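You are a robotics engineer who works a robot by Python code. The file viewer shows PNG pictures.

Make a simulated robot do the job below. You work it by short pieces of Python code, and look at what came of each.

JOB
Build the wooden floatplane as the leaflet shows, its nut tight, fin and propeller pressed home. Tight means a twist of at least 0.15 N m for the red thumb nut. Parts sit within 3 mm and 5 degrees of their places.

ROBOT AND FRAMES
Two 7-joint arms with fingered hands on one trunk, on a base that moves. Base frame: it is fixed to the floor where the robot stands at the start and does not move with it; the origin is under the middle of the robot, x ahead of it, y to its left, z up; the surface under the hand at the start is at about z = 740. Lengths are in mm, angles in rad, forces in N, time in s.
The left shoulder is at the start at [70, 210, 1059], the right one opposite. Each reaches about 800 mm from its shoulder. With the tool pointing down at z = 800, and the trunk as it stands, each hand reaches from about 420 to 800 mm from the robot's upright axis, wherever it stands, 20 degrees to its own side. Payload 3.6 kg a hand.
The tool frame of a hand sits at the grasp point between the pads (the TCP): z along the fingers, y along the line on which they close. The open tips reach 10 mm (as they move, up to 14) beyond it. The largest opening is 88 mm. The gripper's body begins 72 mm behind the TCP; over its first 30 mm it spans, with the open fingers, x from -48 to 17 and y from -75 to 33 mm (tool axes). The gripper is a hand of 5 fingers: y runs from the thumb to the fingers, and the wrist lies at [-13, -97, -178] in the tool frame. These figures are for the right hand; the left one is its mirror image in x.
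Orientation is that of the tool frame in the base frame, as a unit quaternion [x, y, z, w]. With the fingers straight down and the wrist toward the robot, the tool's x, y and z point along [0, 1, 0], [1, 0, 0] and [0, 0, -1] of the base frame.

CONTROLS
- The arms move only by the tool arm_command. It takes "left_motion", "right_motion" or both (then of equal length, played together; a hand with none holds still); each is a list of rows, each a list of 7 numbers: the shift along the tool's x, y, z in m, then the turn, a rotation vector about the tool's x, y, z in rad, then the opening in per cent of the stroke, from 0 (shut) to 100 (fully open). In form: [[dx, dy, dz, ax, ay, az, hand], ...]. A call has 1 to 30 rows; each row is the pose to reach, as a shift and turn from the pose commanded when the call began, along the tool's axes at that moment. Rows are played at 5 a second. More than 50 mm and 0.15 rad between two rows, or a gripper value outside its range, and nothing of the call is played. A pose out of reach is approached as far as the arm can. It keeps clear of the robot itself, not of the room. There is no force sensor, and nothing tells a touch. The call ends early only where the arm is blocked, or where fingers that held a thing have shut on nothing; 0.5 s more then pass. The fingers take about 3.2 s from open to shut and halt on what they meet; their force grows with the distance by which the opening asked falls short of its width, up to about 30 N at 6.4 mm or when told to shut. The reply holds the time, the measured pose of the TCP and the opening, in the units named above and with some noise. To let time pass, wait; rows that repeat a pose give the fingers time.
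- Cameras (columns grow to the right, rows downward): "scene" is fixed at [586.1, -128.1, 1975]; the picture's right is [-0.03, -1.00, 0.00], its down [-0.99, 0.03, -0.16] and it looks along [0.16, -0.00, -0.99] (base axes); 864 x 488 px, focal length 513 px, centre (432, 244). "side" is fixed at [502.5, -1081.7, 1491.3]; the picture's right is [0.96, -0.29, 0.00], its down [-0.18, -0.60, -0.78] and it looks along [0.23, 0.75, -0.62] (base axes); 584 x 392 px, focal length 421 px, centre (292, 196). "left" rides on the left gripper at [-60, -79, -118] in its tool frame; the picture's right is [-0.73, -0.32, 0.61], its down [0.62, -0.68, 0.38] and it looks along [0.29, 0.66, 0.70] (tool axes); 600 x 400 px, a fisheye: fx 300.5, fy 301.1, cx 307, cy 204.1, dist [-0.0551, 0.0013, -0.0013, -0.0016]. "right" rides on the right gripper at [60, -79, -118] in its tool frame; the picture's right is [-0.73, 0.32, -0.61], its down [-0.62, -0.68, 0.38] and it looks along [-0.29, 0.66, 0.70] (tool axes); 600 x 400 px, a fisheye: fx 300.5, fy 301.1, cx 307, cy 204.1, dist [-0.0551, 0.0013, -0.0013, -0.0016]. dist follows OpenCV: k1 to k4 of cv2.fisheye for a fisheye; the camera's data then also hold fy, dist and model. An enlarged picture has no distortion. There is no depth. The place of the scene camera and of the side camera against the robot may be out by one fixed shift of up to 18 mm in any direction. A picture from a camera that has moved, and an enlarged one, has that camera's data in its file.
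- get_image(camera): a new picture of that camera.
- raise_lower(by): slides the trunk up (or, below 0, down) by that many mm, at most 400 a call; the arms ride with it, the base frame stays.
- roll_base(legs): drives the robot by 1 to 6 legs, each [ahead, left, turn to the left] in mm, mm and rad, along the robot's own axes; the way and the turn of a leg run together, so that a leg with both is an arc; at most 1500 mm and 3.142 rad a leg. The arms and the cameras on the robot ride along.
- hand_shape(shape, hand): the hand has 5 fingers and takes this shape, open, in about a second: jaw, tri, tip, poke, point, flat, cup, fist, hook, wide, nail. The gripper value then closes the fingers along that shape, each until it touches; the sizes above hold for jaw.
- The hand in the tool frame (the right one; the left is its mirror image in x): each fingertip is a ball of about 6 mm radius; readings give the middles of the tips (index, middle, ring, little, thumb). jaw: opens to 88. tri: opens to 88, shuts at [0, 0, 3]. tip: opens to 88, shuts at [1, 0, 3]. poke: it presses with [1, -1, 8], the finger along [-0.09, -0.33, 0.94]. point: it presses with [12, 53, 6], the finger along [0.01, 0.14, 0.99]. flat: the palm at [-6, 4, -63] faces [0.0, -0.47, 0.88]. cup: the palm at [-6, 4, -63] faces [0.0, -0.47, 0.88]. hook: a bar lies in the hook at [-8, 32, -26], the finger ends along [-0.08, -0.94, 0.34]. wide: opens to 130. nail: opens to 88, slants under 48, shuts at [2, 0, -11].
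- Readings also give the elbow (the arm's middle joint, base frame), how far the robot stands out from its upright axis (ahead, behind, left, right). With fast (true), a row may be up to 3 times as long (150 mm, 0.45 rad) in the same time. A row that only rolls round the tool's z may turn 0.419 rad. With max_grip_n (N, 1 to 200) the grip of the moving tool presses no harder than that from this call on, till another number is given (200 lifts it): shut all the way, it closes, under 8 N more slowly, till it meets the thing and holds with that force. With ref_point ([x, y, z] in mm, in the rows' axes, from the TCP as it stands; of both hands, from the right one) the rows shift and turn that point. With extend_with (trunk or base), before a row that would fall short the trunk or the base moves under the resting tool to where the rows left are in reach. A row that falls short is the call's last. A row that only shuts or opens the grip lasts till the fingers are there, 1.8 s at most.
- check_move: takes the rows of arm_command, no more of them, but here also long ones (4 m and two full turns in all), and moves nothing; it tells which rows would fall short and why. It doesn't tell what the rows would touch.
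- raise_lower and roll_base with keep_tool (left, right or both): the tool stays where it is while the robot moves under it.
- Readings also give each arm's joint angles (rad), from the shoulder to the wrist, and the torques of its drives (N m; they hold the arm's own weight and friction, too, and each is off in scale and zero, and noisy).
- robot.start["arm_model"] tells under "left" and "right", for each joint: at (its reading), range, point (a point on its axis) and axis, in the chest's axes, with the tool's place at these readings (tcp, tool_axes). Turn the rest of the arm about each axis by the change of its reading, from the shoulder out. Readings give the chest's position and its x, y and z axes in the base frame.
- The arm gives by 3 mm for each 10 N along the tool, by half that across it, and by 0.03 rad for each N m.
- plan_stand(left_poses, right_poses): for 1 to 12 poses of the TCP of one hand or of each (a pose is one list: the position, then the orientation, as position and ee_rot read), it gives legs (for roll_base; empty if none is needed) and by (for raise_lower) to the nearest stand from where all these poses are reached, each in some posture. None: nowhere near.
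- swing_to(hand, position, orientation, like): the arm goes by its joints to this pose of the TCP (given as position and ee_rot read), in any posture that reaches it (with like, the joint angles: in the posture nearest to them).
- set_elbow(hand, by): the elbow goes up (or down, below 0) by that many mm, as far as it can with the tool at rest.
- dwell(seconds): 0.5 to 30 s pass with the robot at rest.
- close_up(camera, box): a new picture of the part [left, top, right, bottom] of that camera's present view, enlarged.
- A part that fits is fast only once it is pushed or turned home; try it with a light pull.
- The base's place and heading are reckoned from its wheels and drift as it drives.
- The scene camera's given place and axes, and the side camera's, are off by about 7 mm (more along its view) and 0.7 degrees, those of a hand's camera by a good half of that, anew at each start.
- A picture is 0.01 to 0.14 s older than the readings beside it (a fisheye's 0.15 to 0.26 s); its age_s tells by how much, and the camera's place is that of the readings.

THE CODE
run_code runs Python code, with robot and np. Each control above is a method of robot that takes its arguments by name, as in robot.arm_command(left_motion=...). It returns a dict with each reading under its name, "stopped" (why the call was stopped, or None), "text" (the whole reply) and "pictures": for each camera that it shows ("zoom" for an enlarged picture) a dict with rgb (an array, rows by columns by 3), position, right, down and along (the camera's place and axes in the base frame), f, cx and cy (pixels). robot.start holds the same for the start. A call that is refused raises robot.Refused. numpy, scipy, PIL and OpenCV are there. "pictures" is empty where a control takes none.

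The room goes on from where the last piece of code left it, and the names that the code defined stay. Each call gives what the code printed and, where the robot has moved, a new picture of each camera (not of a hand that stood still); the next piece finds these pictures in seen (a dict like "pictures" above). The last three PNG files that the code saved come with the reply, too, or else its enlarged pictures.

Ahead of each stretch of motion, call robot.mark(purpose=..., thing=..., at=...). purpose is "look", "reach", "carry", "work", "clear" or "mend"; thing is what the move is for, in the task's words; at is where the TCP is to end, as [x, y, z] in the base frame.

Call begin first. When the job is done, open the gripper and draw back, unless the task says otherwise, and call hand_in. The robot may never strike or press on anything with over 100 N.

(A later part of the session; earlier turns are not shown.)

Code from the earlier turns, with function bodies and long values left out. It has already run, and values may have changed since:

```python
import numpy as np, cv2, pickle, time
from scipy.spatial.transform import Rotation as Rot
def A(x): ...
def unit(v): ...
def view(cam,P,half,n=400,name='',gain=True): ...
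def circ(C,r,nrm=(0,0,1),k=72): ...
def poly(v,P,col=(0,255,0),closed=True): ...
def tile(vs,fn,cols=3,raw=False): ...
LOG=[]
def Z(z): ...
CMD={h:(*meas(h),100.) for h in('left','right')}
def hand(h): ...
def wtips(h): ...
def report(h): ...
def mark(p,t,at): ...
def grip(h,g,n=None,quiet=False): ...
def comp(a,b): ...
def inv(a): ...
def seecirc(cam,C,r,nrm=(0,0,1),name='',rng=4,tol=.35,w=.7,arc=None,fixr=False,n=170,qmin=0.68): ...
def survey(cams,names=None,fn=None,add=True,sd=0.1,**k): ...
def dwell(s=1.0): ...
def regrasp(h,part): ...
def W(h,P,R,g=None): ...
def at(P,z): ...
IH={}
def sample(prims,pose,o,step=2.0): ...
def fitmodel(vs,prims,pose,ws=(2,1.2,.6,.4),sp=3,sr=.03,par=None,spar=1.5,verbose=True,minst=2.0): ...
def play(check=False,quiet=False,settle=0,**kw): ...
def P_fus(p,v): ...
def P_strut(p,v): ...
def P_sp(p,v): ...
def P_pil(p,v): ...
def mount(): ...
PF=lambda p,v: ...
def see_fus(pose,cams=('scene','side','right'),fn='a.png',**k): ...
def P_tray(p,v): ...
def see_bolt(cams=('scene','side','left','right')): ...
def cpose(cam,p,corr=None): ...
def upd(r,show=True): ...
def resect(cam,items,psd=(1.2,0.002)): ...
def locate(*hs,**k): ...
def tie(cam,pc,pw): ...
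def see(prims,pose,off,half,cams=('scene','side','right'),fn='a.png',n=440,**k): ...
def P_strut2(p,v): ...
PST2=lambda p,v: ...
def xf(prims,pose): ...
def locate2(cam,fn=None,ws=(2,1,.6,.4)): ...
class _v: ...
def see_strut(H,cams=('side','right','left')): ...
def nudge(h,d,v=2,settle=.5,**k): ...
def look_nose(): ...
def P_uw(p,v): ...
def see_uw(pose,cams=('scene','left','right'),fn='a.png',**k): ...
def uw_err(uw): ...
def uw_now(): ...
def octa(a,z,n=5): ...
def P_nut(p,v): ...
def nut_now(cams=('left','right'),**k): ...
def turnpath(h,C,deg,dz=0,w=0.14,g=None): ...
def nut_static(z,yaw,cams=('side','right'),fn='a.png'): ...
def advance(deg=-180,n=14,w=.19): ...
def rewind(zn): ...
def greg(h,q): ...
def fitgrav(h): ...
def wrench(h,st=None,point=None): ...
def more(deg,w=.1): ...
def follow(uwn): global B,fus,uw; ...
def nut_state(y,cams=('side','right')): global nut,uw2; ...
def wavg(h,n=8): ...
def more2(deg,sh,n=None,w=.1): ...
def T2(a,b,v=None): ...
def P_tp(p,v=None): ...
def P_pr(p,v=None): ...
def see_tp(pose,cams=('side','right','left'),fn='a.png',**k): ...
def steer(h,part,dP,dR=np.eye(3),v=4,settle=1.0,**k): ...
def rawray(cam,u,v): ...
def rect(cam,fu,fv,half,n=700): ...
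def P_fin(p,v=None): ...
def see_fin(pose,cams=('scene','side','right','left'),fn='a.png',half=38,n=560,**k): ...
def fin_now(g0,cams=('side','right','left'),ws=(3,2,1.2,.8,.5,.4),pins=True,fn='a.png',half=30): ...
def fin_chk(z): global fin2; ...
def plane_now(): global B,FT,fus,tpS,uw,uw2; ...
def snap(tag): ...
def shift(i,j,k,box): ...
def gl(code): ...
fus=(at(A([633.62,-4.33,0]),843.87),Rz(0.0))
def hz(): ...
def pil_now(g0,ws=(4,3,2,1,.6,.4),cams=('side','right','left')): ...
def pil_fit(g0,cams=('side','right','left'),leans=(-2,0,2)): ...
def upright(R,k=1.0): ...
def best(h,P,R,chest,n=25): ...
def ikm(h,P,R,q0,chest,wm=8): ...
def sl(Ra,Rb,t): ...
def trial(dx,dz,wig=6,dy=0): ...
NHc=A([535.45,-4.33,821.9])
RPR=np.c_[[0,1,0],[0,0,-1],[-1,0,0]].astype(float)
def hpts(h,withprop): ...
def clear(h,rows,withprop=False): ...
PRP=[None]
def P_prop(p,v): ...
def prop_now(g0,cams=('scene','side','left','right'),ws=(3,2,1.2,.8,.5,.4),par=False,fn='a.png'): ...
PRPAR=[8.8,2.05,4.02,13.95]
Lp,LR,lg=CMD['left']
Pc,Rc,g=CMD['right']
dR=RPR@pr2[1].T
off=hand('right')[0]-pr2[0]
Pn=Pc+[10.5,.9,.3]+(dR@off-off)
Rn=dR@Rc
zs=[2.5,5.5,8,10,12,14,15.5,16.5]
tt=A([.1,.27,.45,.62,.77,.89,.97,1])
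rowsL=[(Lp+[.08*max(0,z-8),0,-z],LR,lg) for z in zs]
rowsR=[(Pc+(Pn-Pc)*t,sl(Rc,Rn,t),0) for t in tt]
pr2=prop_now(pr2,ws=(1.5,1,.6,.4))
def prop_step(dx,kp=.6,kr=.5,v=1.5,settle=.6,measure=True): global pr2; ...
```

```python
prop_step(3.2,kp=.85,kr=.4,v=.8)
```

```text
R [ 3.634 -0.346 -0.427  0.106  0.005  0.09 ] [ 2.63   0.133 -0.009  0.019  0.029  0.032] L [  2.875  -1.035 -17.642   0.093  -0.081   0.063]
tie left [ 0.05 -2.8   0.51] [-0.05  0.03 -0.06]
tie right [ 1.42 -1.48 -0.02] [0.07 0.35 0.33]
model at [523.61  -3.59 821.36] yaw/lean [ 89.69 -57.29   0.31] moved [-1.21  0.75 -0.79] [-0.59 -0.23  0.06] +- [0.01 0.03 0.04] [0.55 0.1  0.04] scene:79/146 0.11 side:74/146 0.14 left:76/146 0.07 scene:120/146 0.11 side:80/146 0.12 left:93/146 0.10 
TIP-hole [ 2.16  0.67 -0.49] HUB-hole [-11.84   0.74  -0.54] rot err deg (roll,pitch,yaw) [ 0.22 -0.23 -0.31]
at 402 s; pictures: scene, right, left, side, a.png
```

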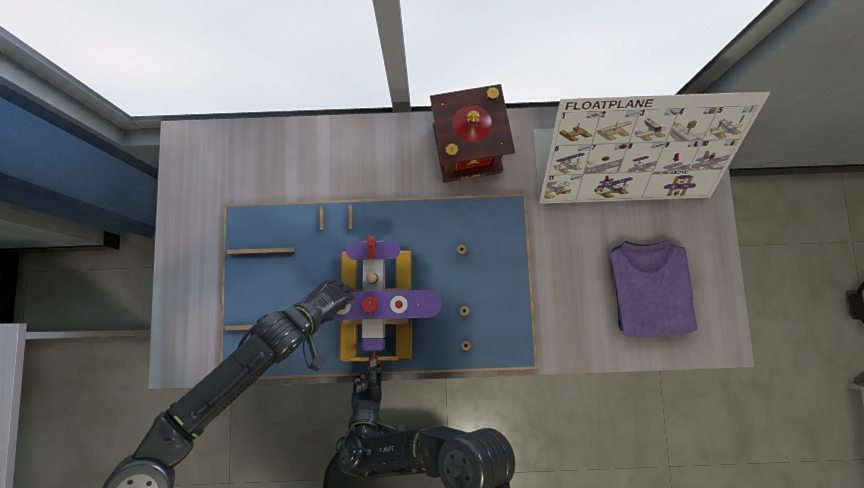

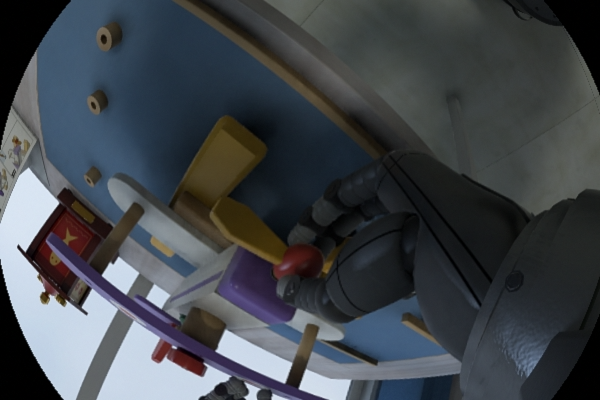

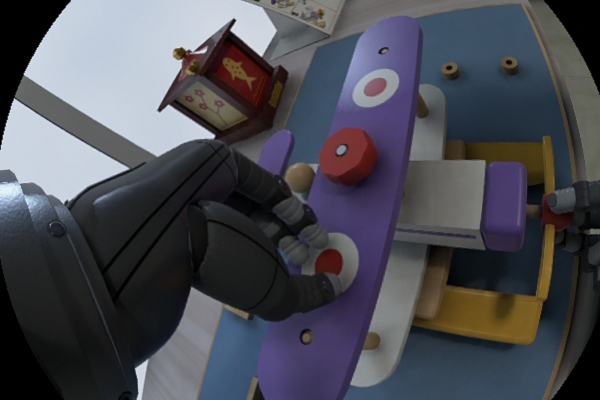

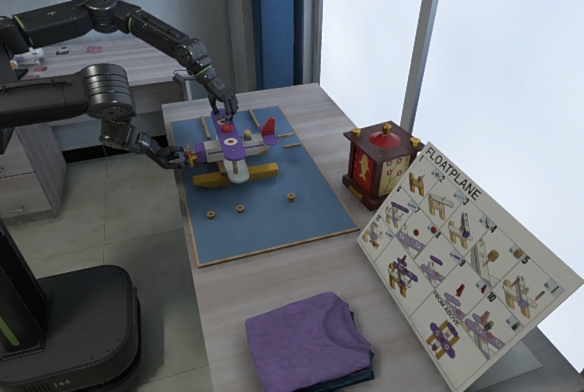

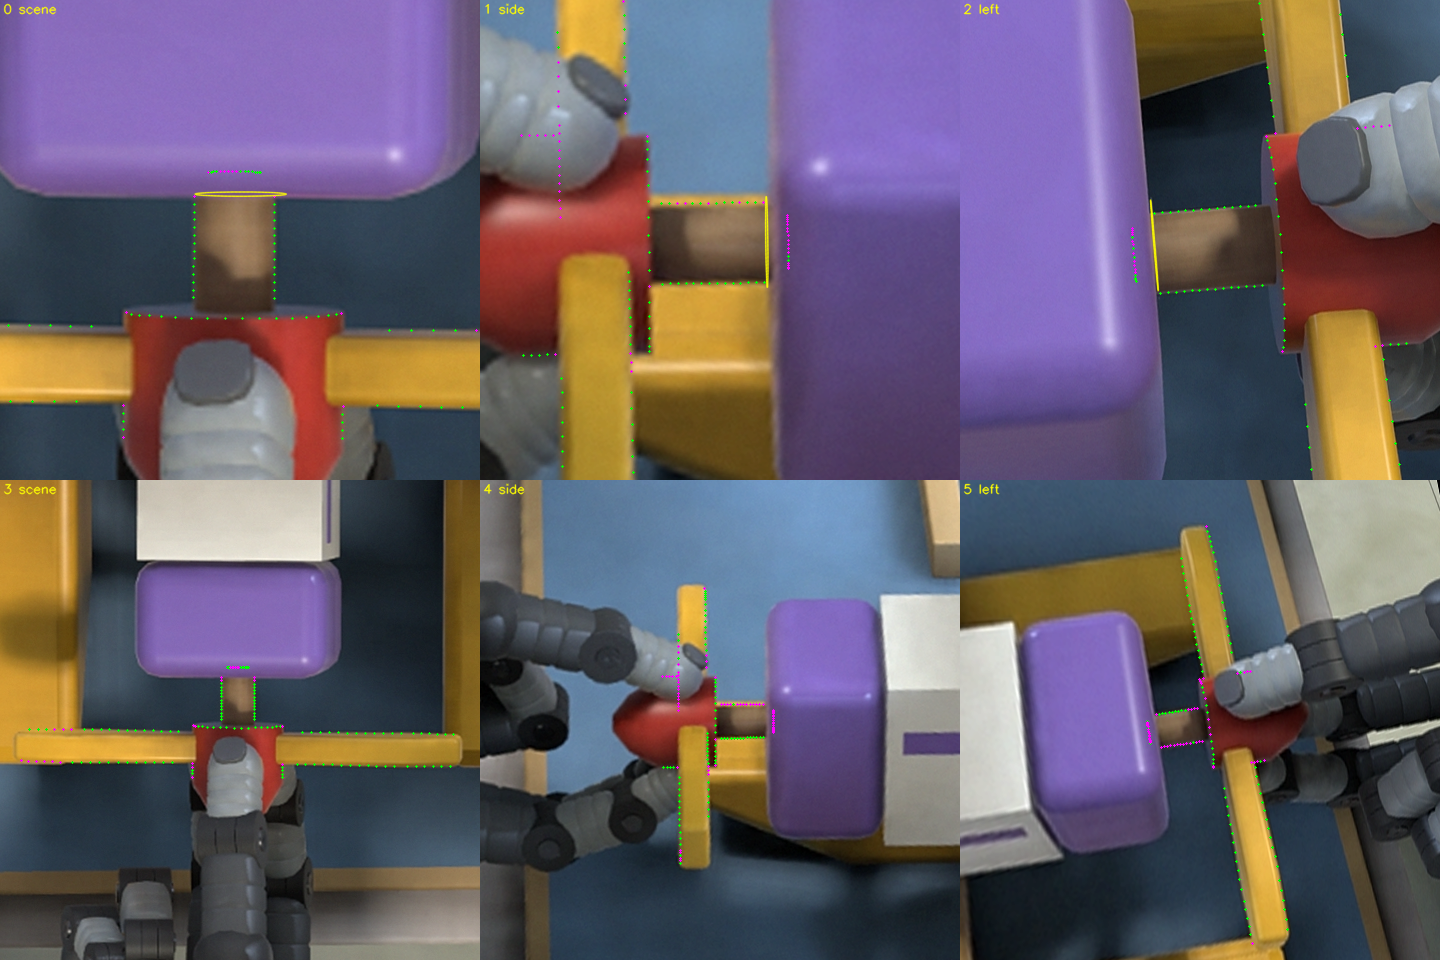

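```python
prop_step(1.2,kp=.6,kr=0,v=.6)
```

```text
R [ 3.709  0.351 -1.107 -0.04  -0.087 -0.039] [ 1.312  1.5   -0.422 -0.199  0.062 -0.225] L [ -1.114   0.31  -17.442  -0.036   0.024  -0.148]
tie left [-0.99 -1.43 -1.94] [-0.19  0.05 -0.15]
tie right [-3.11 -1.48 -1.24] [ 0.06  0.03 -0.09]
model at [525.38  -3.79 821.44] yaw/lean [ 89.97 -57.29   0.06] moved [ 0.57  0.33 -0.31] [ 1.38 -0.8   0.26] +- [0.01 0.03 0.04] [0.53 0.1  0.05] scene:71/146 0.11 side:67/146 0.14 left:80/146 0.08 scene:100/146 0.11 side:78/146 0.12 left:97/146 0.09 
TIP-hole [ 3.93  0.53 -0.21] HUB-hole [-10.07   0.54  -0.46] rot err deg (roll,pitch,yaw) [ 1.61 -1.03 -0.04]
at 404 s; pictures: scene, left, side, a.png
```

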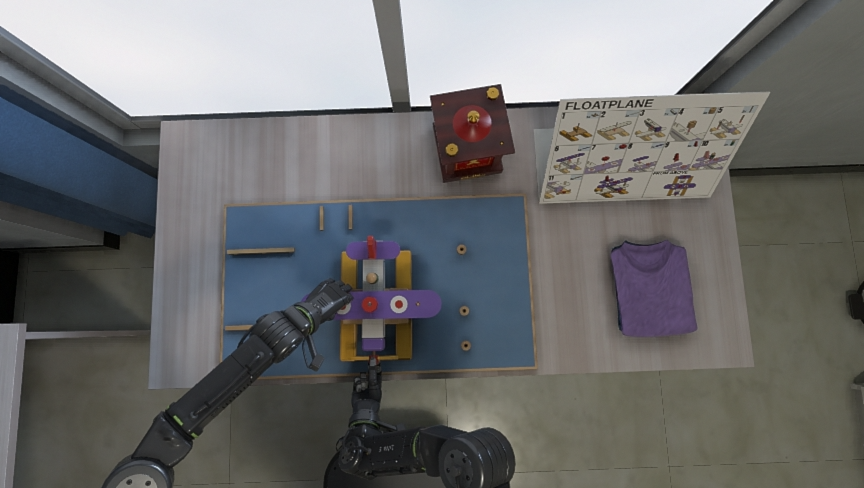

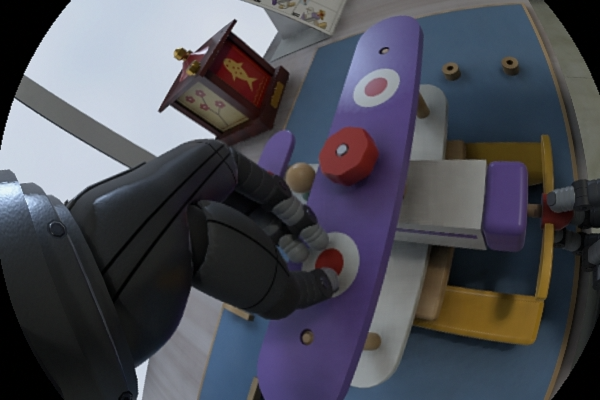

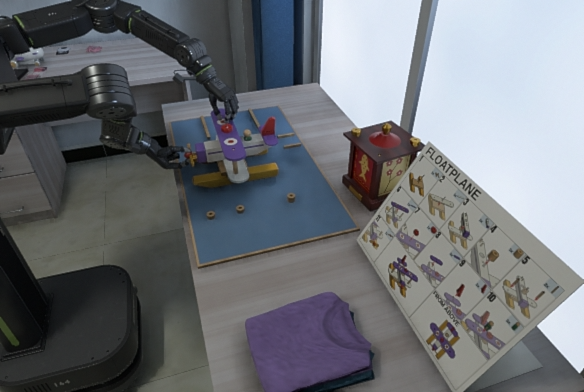

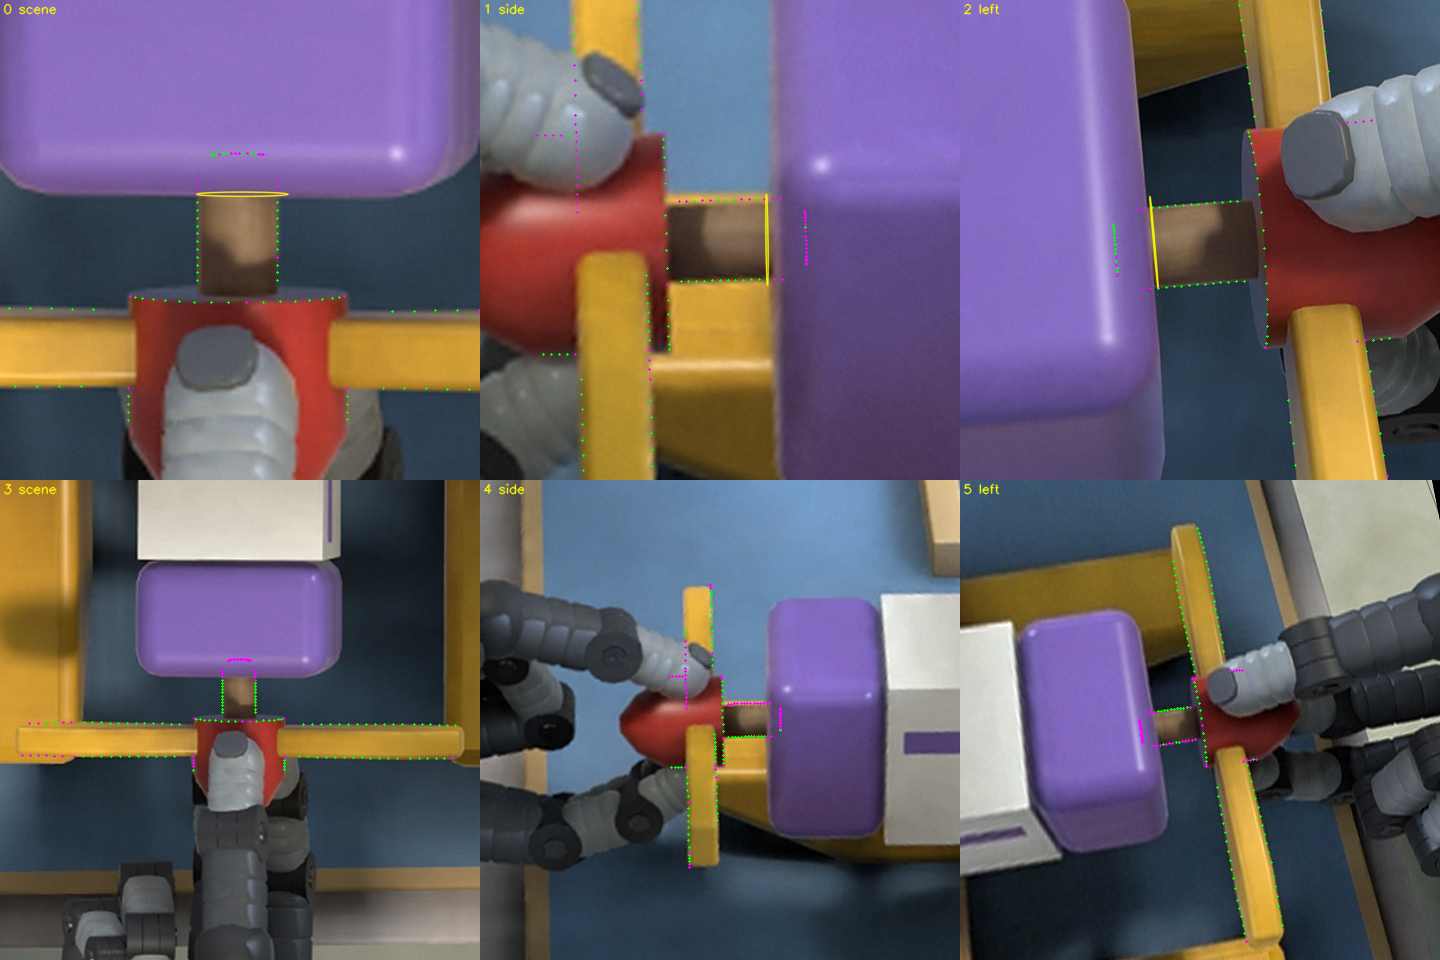

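```python
mark('work','propeller',W('right',NHc,RPR)[0])
prop_step(7,kp=.7,kr=.5,v=1.2)
```

```text
R [ 1.122 -0.191 -0.336  0.054 -0.124  0.07 ] [ 1.042  0.357 -0.321 -0.02  -0.102 -0.021] L [  4.393  -2.904 -19.68   -0.129   0.035  -0.155]
tie left [ 0.58 -2.52 -1.92] [-0.23 -0.26 -0.02]
tie right [-3.34 -1.71 -0.42] [0.04 0.01 0.04]
model at [533.16  -3.87 821.93] yaw/lean [ 89.95 -57.29   0.06] moved [0.78 0.34 0.32] [-0.29 -0.12 -0.04] +- [0.02 0.05 0.08] [0.73 0.11 0.04] scene:41/146 0.10 side:54/146 0.11 left:41/146 0.13 scene:85/146 0.11 side:60/146 0.12 left:80/146 0.16 
TIP-hole [11.71  0.45  0.18] HUB-hole [-2.29  0.46  0.03] rot err deg (roll,pitch,yaw) [ 0.51 -0.63 -0.05]
at 406 s; pictures: scene, right, side, a.png
```

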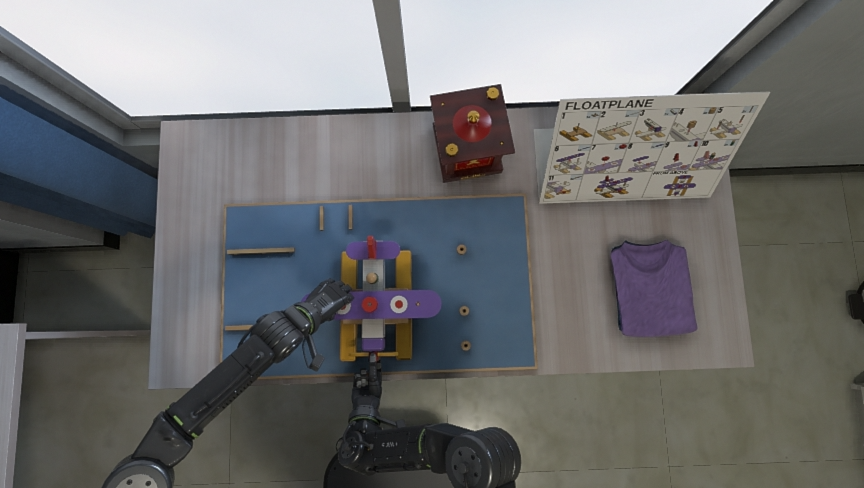

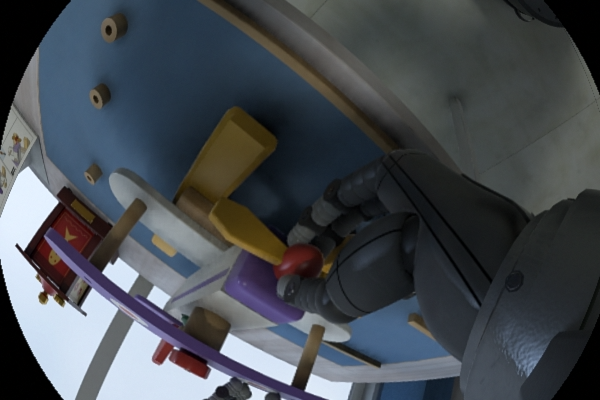

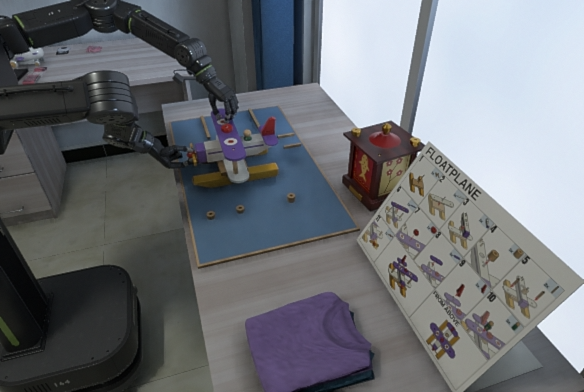

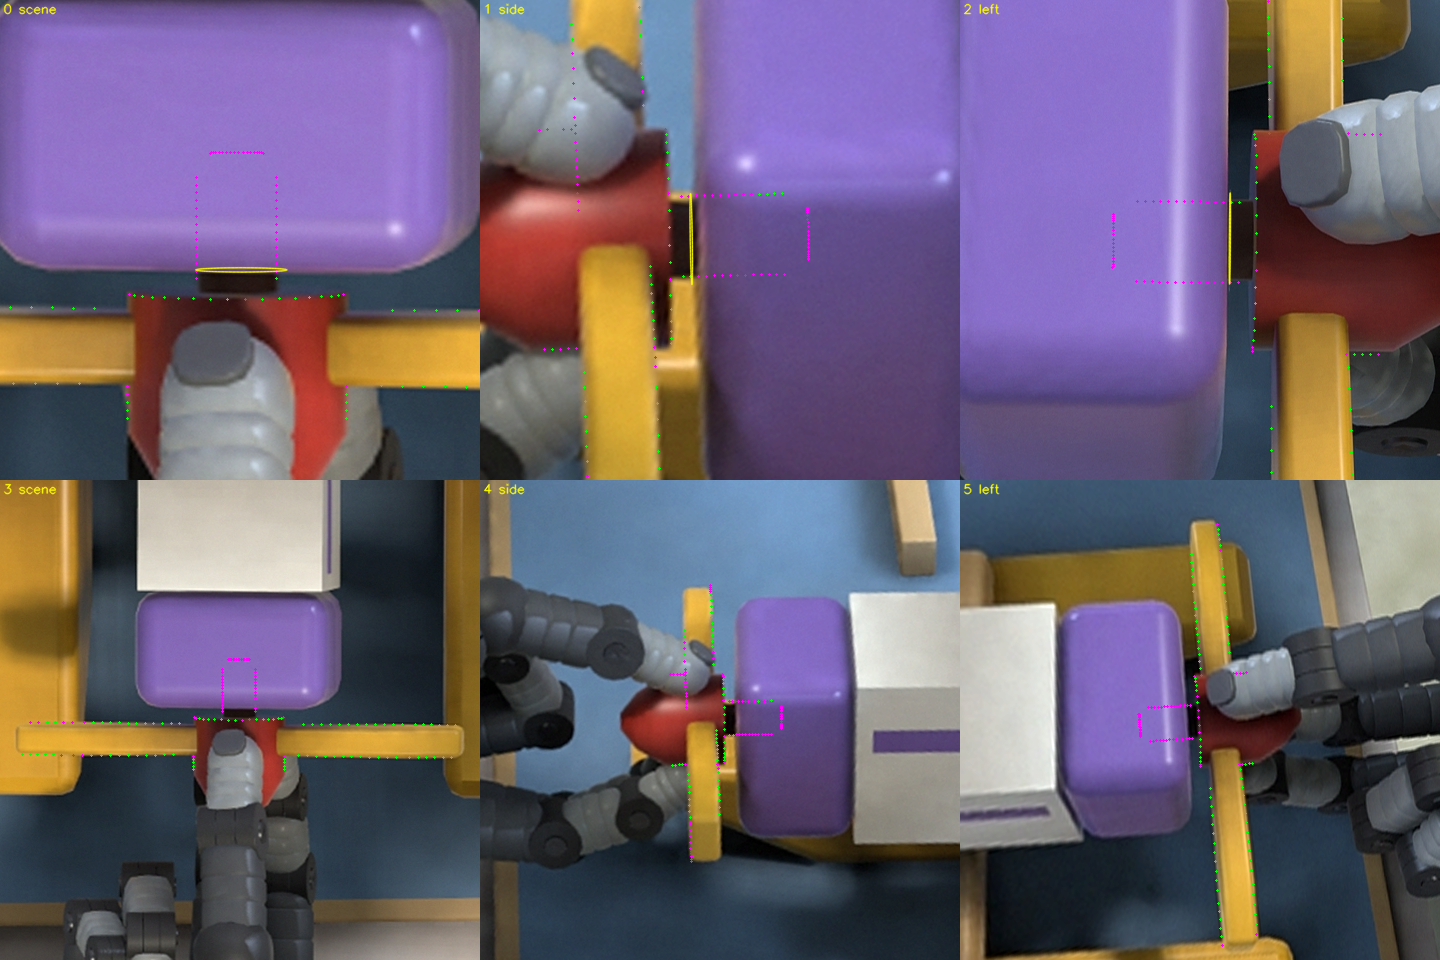

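```python
SP=[]
def snapP(tag):
    locate2('left')
    v=[view(c,NHc-[4,0,0],26,480) for c in('scene','side','left')]; SP.append((tag,v)); return v
def push(dx,dzl,n,lat=(0,0),settle=.5,**k):
    Lp,LR,lg=CMD['left']; Pc,Rc,g=CMD['right']
    ts=np.arange(1,n+1)/n
    play(left=[(Lp+[0,0,-dzl*min(1,1.5*t) if dzl>0 else -dzl*t],LR,lg) for t in ts],right=[(Pc+A([dx,lat[0],lat[1]])*t,Rc,g) for t in ts],settle=settle,quiet=True,**k)
    print('R',wrench('right',LOG[-2]['st'])[0],wrench('right')[0],'\nL',wrench('left')[0]); report('right')
push(6.5,2.5,6,lat=(-.2,0))
v=snapP('p1')
f2=see_fus(fus,cams=('scene','side'),fn='b.png')
tile(v,'a.png',3)
```

```text
R [ 4.257 -0.465 -1.893  0.048 -0.074  0.081] [ 3.128 -0.808 -0.842  0.04  -0.007  0.114] 
L [  5.57   -5.282 -25.177  -0.073  -0.005  -0.109]
right at [527.8  -4.  821.4] ypr [125.46  81.14 -42.8 ] w 16.2 | hand-cmd [ 0.7  0.1 -0.1] [3. 1. 4.] read [527.0, -2.3, 823.7] 
   q [1.621, 0.082, -2.299, 1.848, 0.475, -1.307, -0.843] elbow [378.2, -212.4, 1116.4] tq [13.8, 1.86, 4.41, -0.83, -0.38, -0.23, 0.04] chest [-5.1, 1.2, 1120.2] t 408.4 
   tips [[5.2, 11.4, 2.9], [-7.3, 13.1, 2.8], [-21.2, -4.4, -54.8], [-30.9, -4.7, -58.4], [-1.4, -15.4, 2.3]]
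tie left [ 0.71 -1.31 -1.17] [-0.03 -0.01 -0.05]
model at [634.35  -4.48 843.83] yaw/lean [-0.32 -0.06 -0.09] moved [ 0.73 -0.15 -0.04] [ 0.09 -0.05 -0.32] +- [0.04 0.04 0.05] [0.12 0.04 0.04] scene:33/320 0.08 side:39/340 0.07 scene:51/320 0.11 side:46/340 0.12
at 408 s; pictures: scene, right, side, b.png, a.png
```

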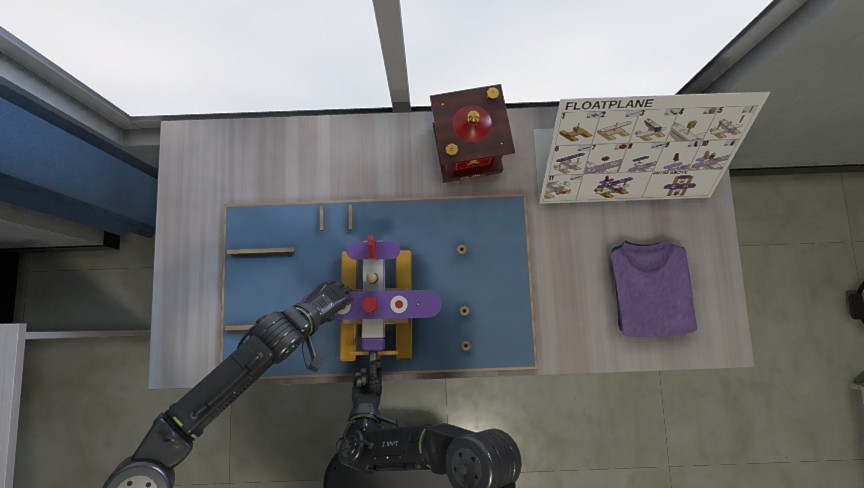

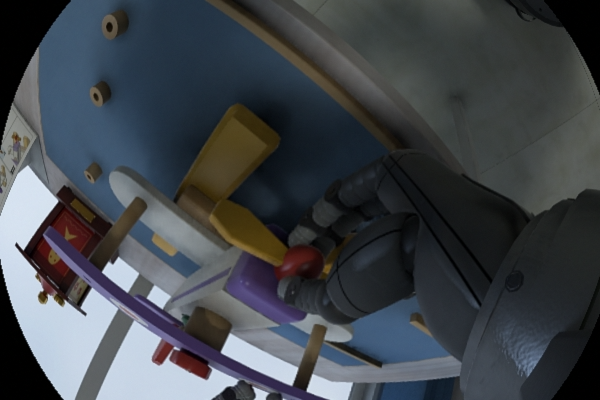

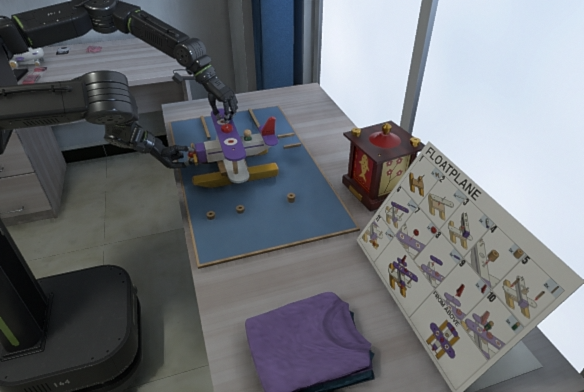

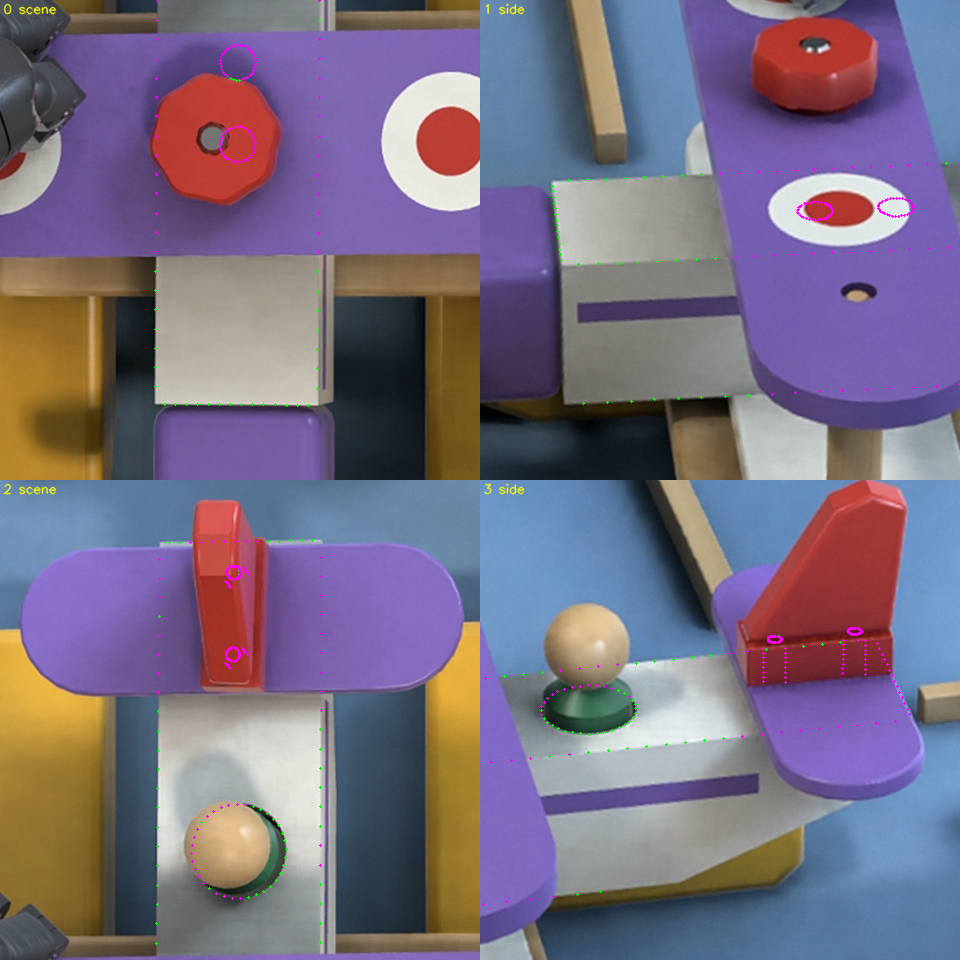

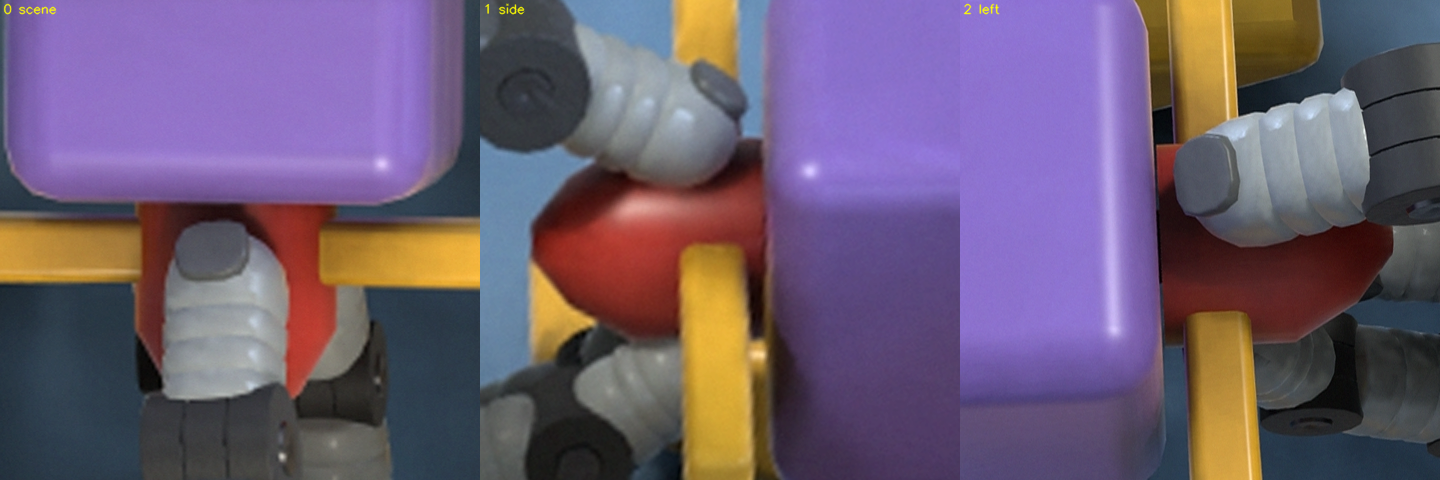

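```python
def push2(dR_,dL_,n,settle=.5,**k):
    Lp,LR,lg=CMD['left']; Pc,Rc,g=CMD['right']; ts=np.arange(1,n+1)/n
    play(left=[(Lp+A(dL_)*t,LR,lg) for t in ts],right=[(Pc+A(dR_)*t,Rc,g) for t in ts],settle=settle,quiet=True,**k)
    print('R',wrench('right',LOG[-2]['st'])[0],wrench('right')[0],'\nL',wrench('left')[0]); report('right')
push2([4.5,0,.2],[-1.8,1.0,0],5)
v=snapP('p2')
f2=see_fus(f2,cams=('scene','side'),fn='b.png')
tile(SP[0][1]+v,'a.png',3)
```

```text
R [12.411 -0.057 -0.49  -0.001 -0.089 -0.005] [12.844 -0.187 -1.075  0.023 -0.093  0.055] 
L [ -3.532   0.96  -20.491   0.191  -0.048   0.086]
right at [528.9  -3.5 822. ] ypr [126.23  81.23 -42.2 ] w 16.5 | hand-cmd [-2.7  0.5  0.3] [5. 3. 4.] read [527.6, -3.0, 822.9] 
   q [1.623, 0.084, -2.295, 1.845, 0.48, -1.302, -0.848] elbow [378.2, -212.4, 1116.4] tq [16.61, 3.42, 4.64, -4.0, -1.27, -0.75, -0.03] chest [-4.5, 2.0, 1118.7] t 410.5 
   tips [[5.2, 11.4, 2.9], [-8.1, 12.4, 3.9], [-21.2, -4.4, -54.8], [-30.9, -4.7, -58.4], [-1.4, -15.4, 2.3]]
tie left [-1.03 -1.89 -1.65] [-0.06 -0.07 -0.11]
model at [634.65  -4.47 843.79] yaw/lean [-0.32 -0.02 -0.15] moved [ 0.3   0.01 -0.04] [0.07 0.03 0.  ] +- [0.03 0.04 0.05] [0.11 0.04 0.04] scene:34/320 0.08 side:38/340 0.06 scene:48/320 0.11 side:48/340 0.11
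at 410 s; pictures: scene, right, side, b.png, a.png
```

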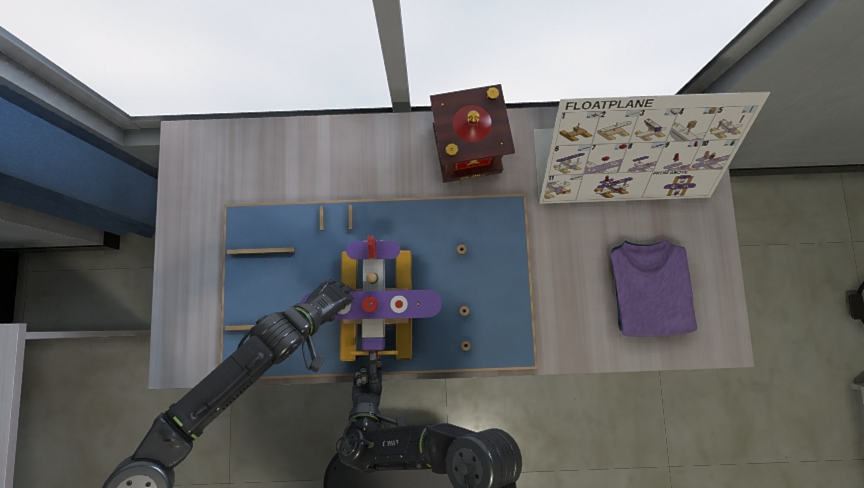

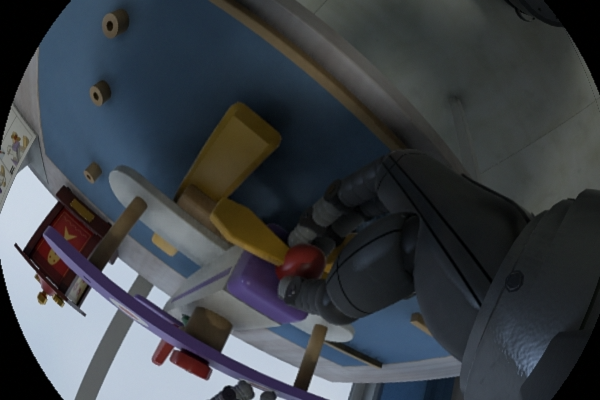

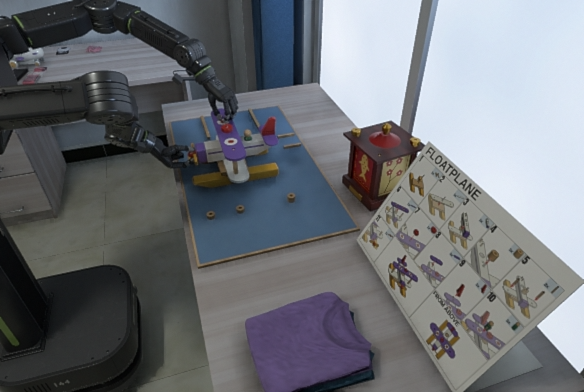

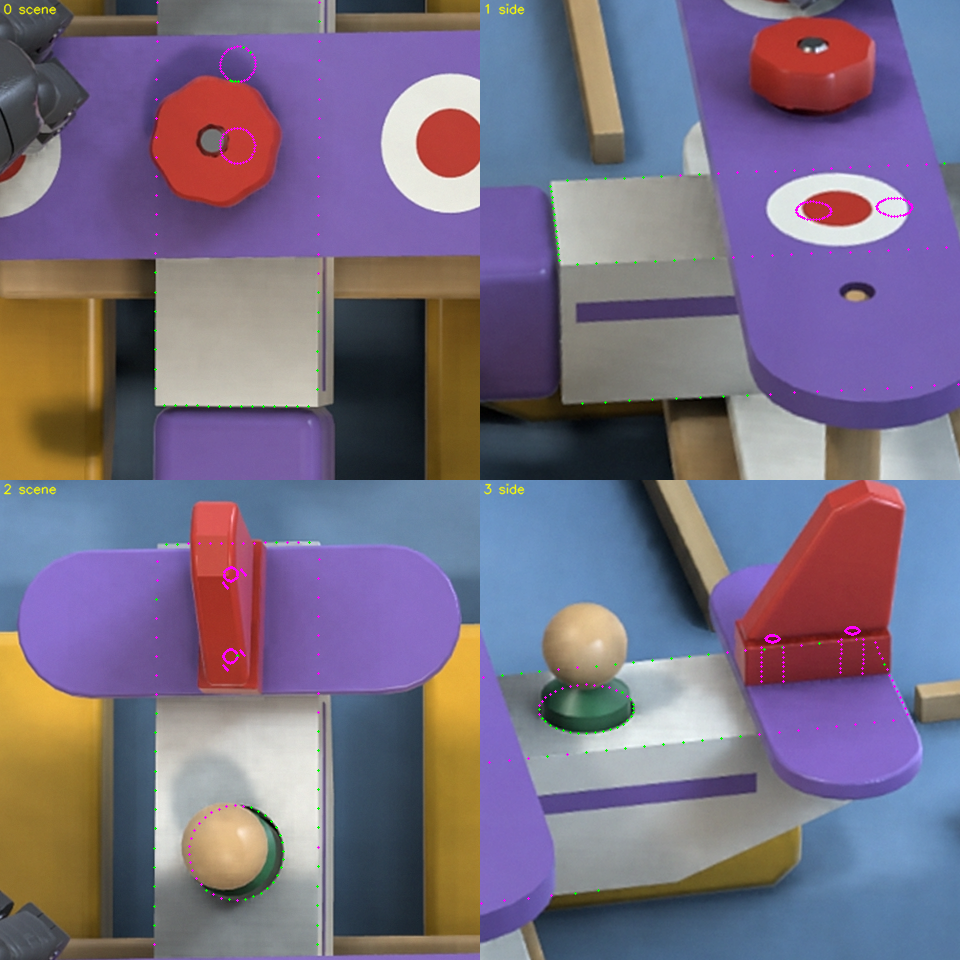

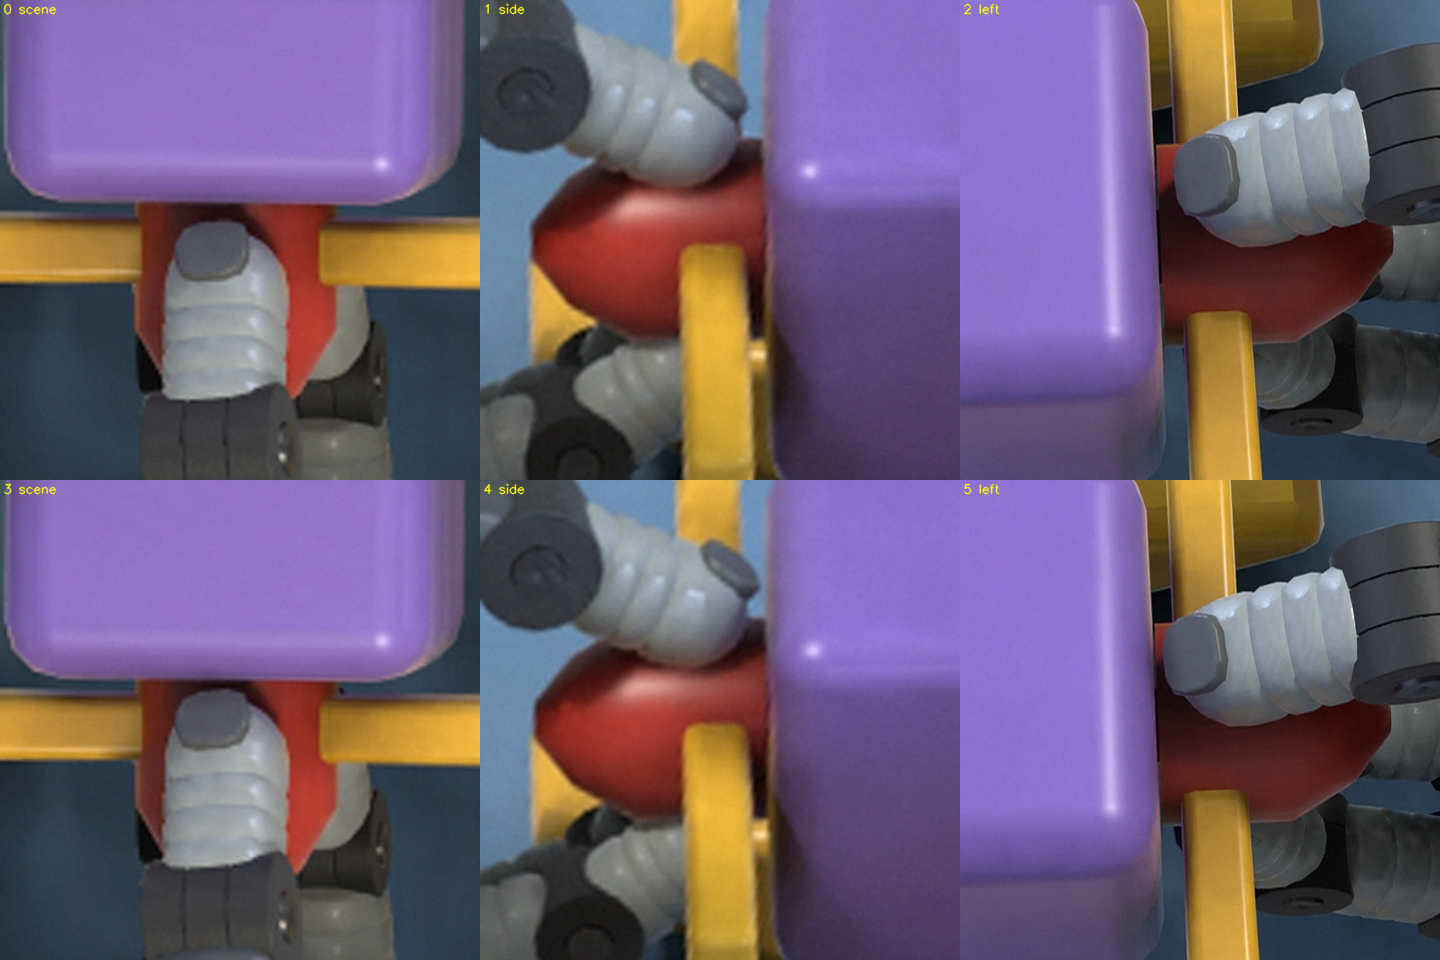

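```python
push2([1.8,0,0],[-.5,0,-.5],2,settle=0)
v1=snapP('p3')
push2([-6.2,0,.2],[1.5,0,.5],4,settle=0)
grip('right',0,1.5,quiet=True); dwell(.5); print(wrench('right')[0],wrench('left')[0]); report('right')
v=snapP('eased')
tile(v1+v,'a.png',3)
```

```text
R [12.844 -0.187 -1.075  0.023 -0.093  0.055] [14.802  1.192 -1.274 -0.074 -0.091 -0.085] 
L [ -3.131  -0.203 -21.87   -0.012   0.146  -0.165]
right at [529.9  -3.  820.6] ypr [126.83  81.39 -41.73] w 16.6 | hand-cmd [-3.5  1.1 -1. ] [5. 3. 3.] read [528.8, -2.9, 823.2] 
   q [1.621, 0.082, -2.295, 1.84, 0.482, -1.299, -0.85] elbow [378.2, -212.4, 1116.4] tq [16.9, 3.34, 5.02, -4.61, -1.48, -0.76, -0.08] chest [-5.0, 2.0, 1118.7] t 411.5 
   tips [[5.2, 11.4, 2.9], [-8.1, 12.4, 3.9], [-21.2, -4.4, -54.8], [-30.9, -4.7, -58.4], [-1.4, -15.4, 2.3]]
tie left [-1.62 -1.46 -2.22] [-0.25 -0.29 -0.03]
R [14.802  1.192 -1.274 -0.074 -0.091 -0.085] [ 2.284 -0.585  0.397  0.012 -0.057  0.027] 
L [ -0.81    2.643 -23.659   0.085  -0.115   0.035]
right at [528.9  -3.9 822.9] ypr [123.57  80.51 -44.21] w 16.3 | hand-cmd [1.7 0.1 1. ] [6. 2. 2.] read [527.5, -2.6, 823.8] 
   q [1.621, 0.082, -2.293, 1.847, 0.478, -1.307, -0.846] elbow [378.2, -212.4, 1116.4] tq [14.31, 1.37, 4.69, -0.76, -0.48, -0.39, 0.06] chest [-3.7, 0.5, 1119.8] t 412.9 
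   tips [[6.1, 13.2, 2.5], [-8.1, 12.4, 3.9], [-21.2, -4.4, -54.8], [-30.9, -4.7, -58.4], [0.0, -15.5, 1.9]]
[ 1.436 -0.692  1.317  0.055 -0.052  0.05 ] [ -1.342   1.959 -24.663  -0.008  -0.144  -0.008]
right at [528.6  -3.  823.5] ypr [123.23  80.5  -44.46] w 18.9 | hand-cmd [1.5 1.1 1.6] [5. 1. 2.] read [527.6, -1.9, 824.8] 
   q [1.621, 0.082, -2.293, 1.845, 0.478, -1.307, -0.846] elbow [378.2, -212.4, 1116.4] tq [14.27, 1.53, 4.98, -0.55, -0.54, -0.43, 0.08] chest [-3.4, 0.6, 1119.8] t 414.2 
   tips [[6.9, 14.0, 2.5], [-6.2, 13.9, 2.9], [-21.0, -4.7, -49.7], [-31.6, -6.1, -54.4], [-0.3, -16.2, 2.4]]
tie left [-0.32 -2.16 -0.69] [ 0.06  0.07 -0.06]
at 414 s; pictures: scene, right, side, a.png
```

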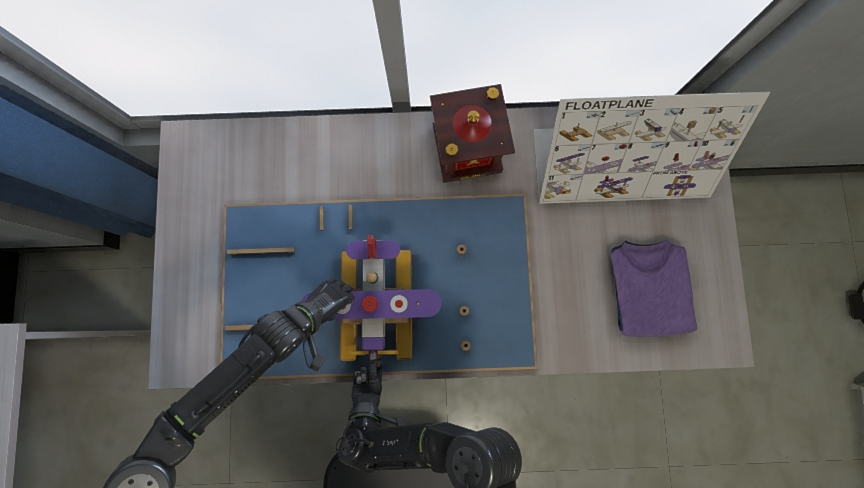

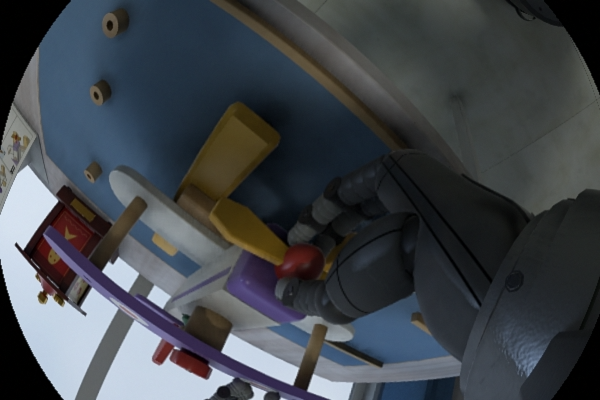

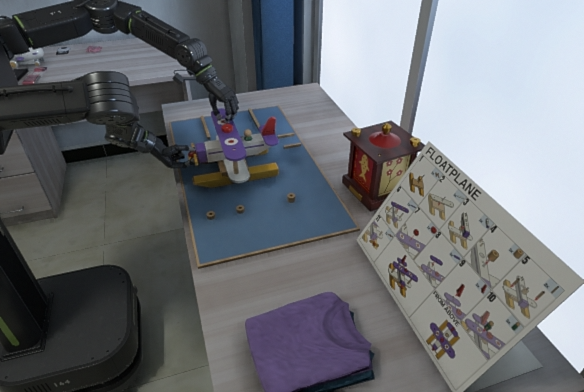

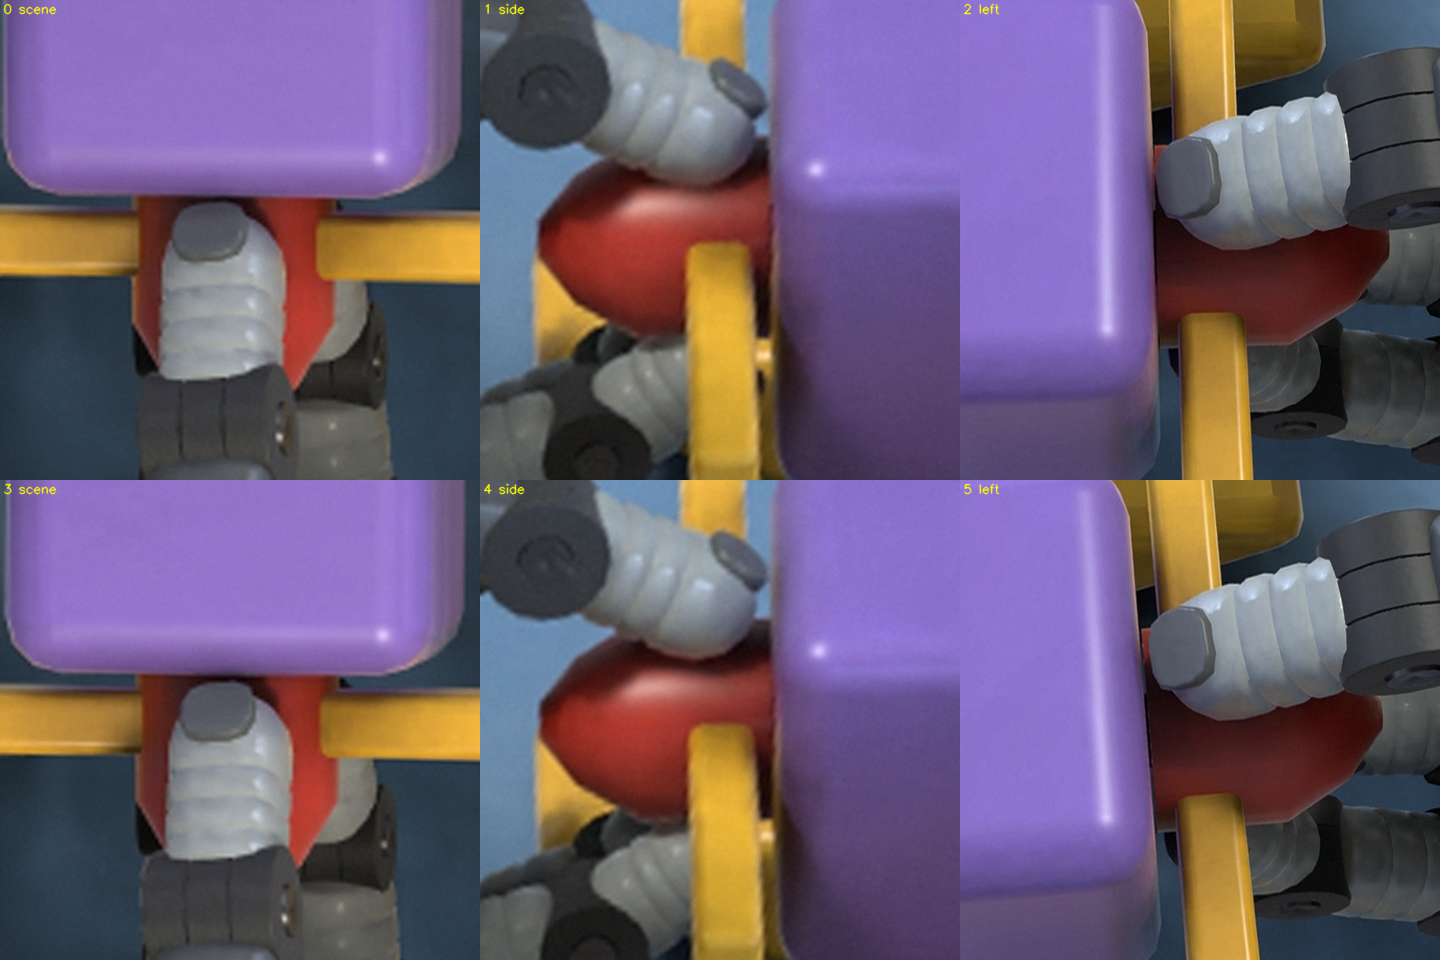

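```python
Pc,Rc,g=CMD['right']
play(right=[(Pc+[-x,0,-.3*min(1,x)],Rc,g) for x in(.7,1.5,2.3,3.1,3.9,4.7)],quiet=True)
print(wrench('right')[0]); report('right')
v2=snapP('pull')
tile(v+v2,'a.png',3)
```

```text
[-1.509  0.207  0.291  0.008 -0.055 -0.018]
right at [526.1  -3.4 822.5] ypr [124.9   80.93 -43.2 ] w 16.9 | hand-cmd [3.7 0.7 0.9] [5. 2. 3.] read [525.3, -3.8, 823.5] 
   q [1.62, 0.08, -2.293, 1.857, 0.475, -1.321, -0.84] elbow [377.9, -210.5, 1116.5] tq [12.79, 0.51, 4.93, 0.56, -0.23, -0.08, 0.09] chest [-1.8, 0.7, 1118.5] t 415.9 
   tips [[6.9, 14.0, 2.5], [-7.1, 14.1, 3.9], [-21.1, -6.3, -49.4], [-31.0, -6.6, -54.1], [-0.1, -15.8, 3.1]]
tie left [-0.17 -3.01 -1.66] [ 0.02 -0.11 -0.02]
at 416 s; pictures: scene, right, side, a.png
```

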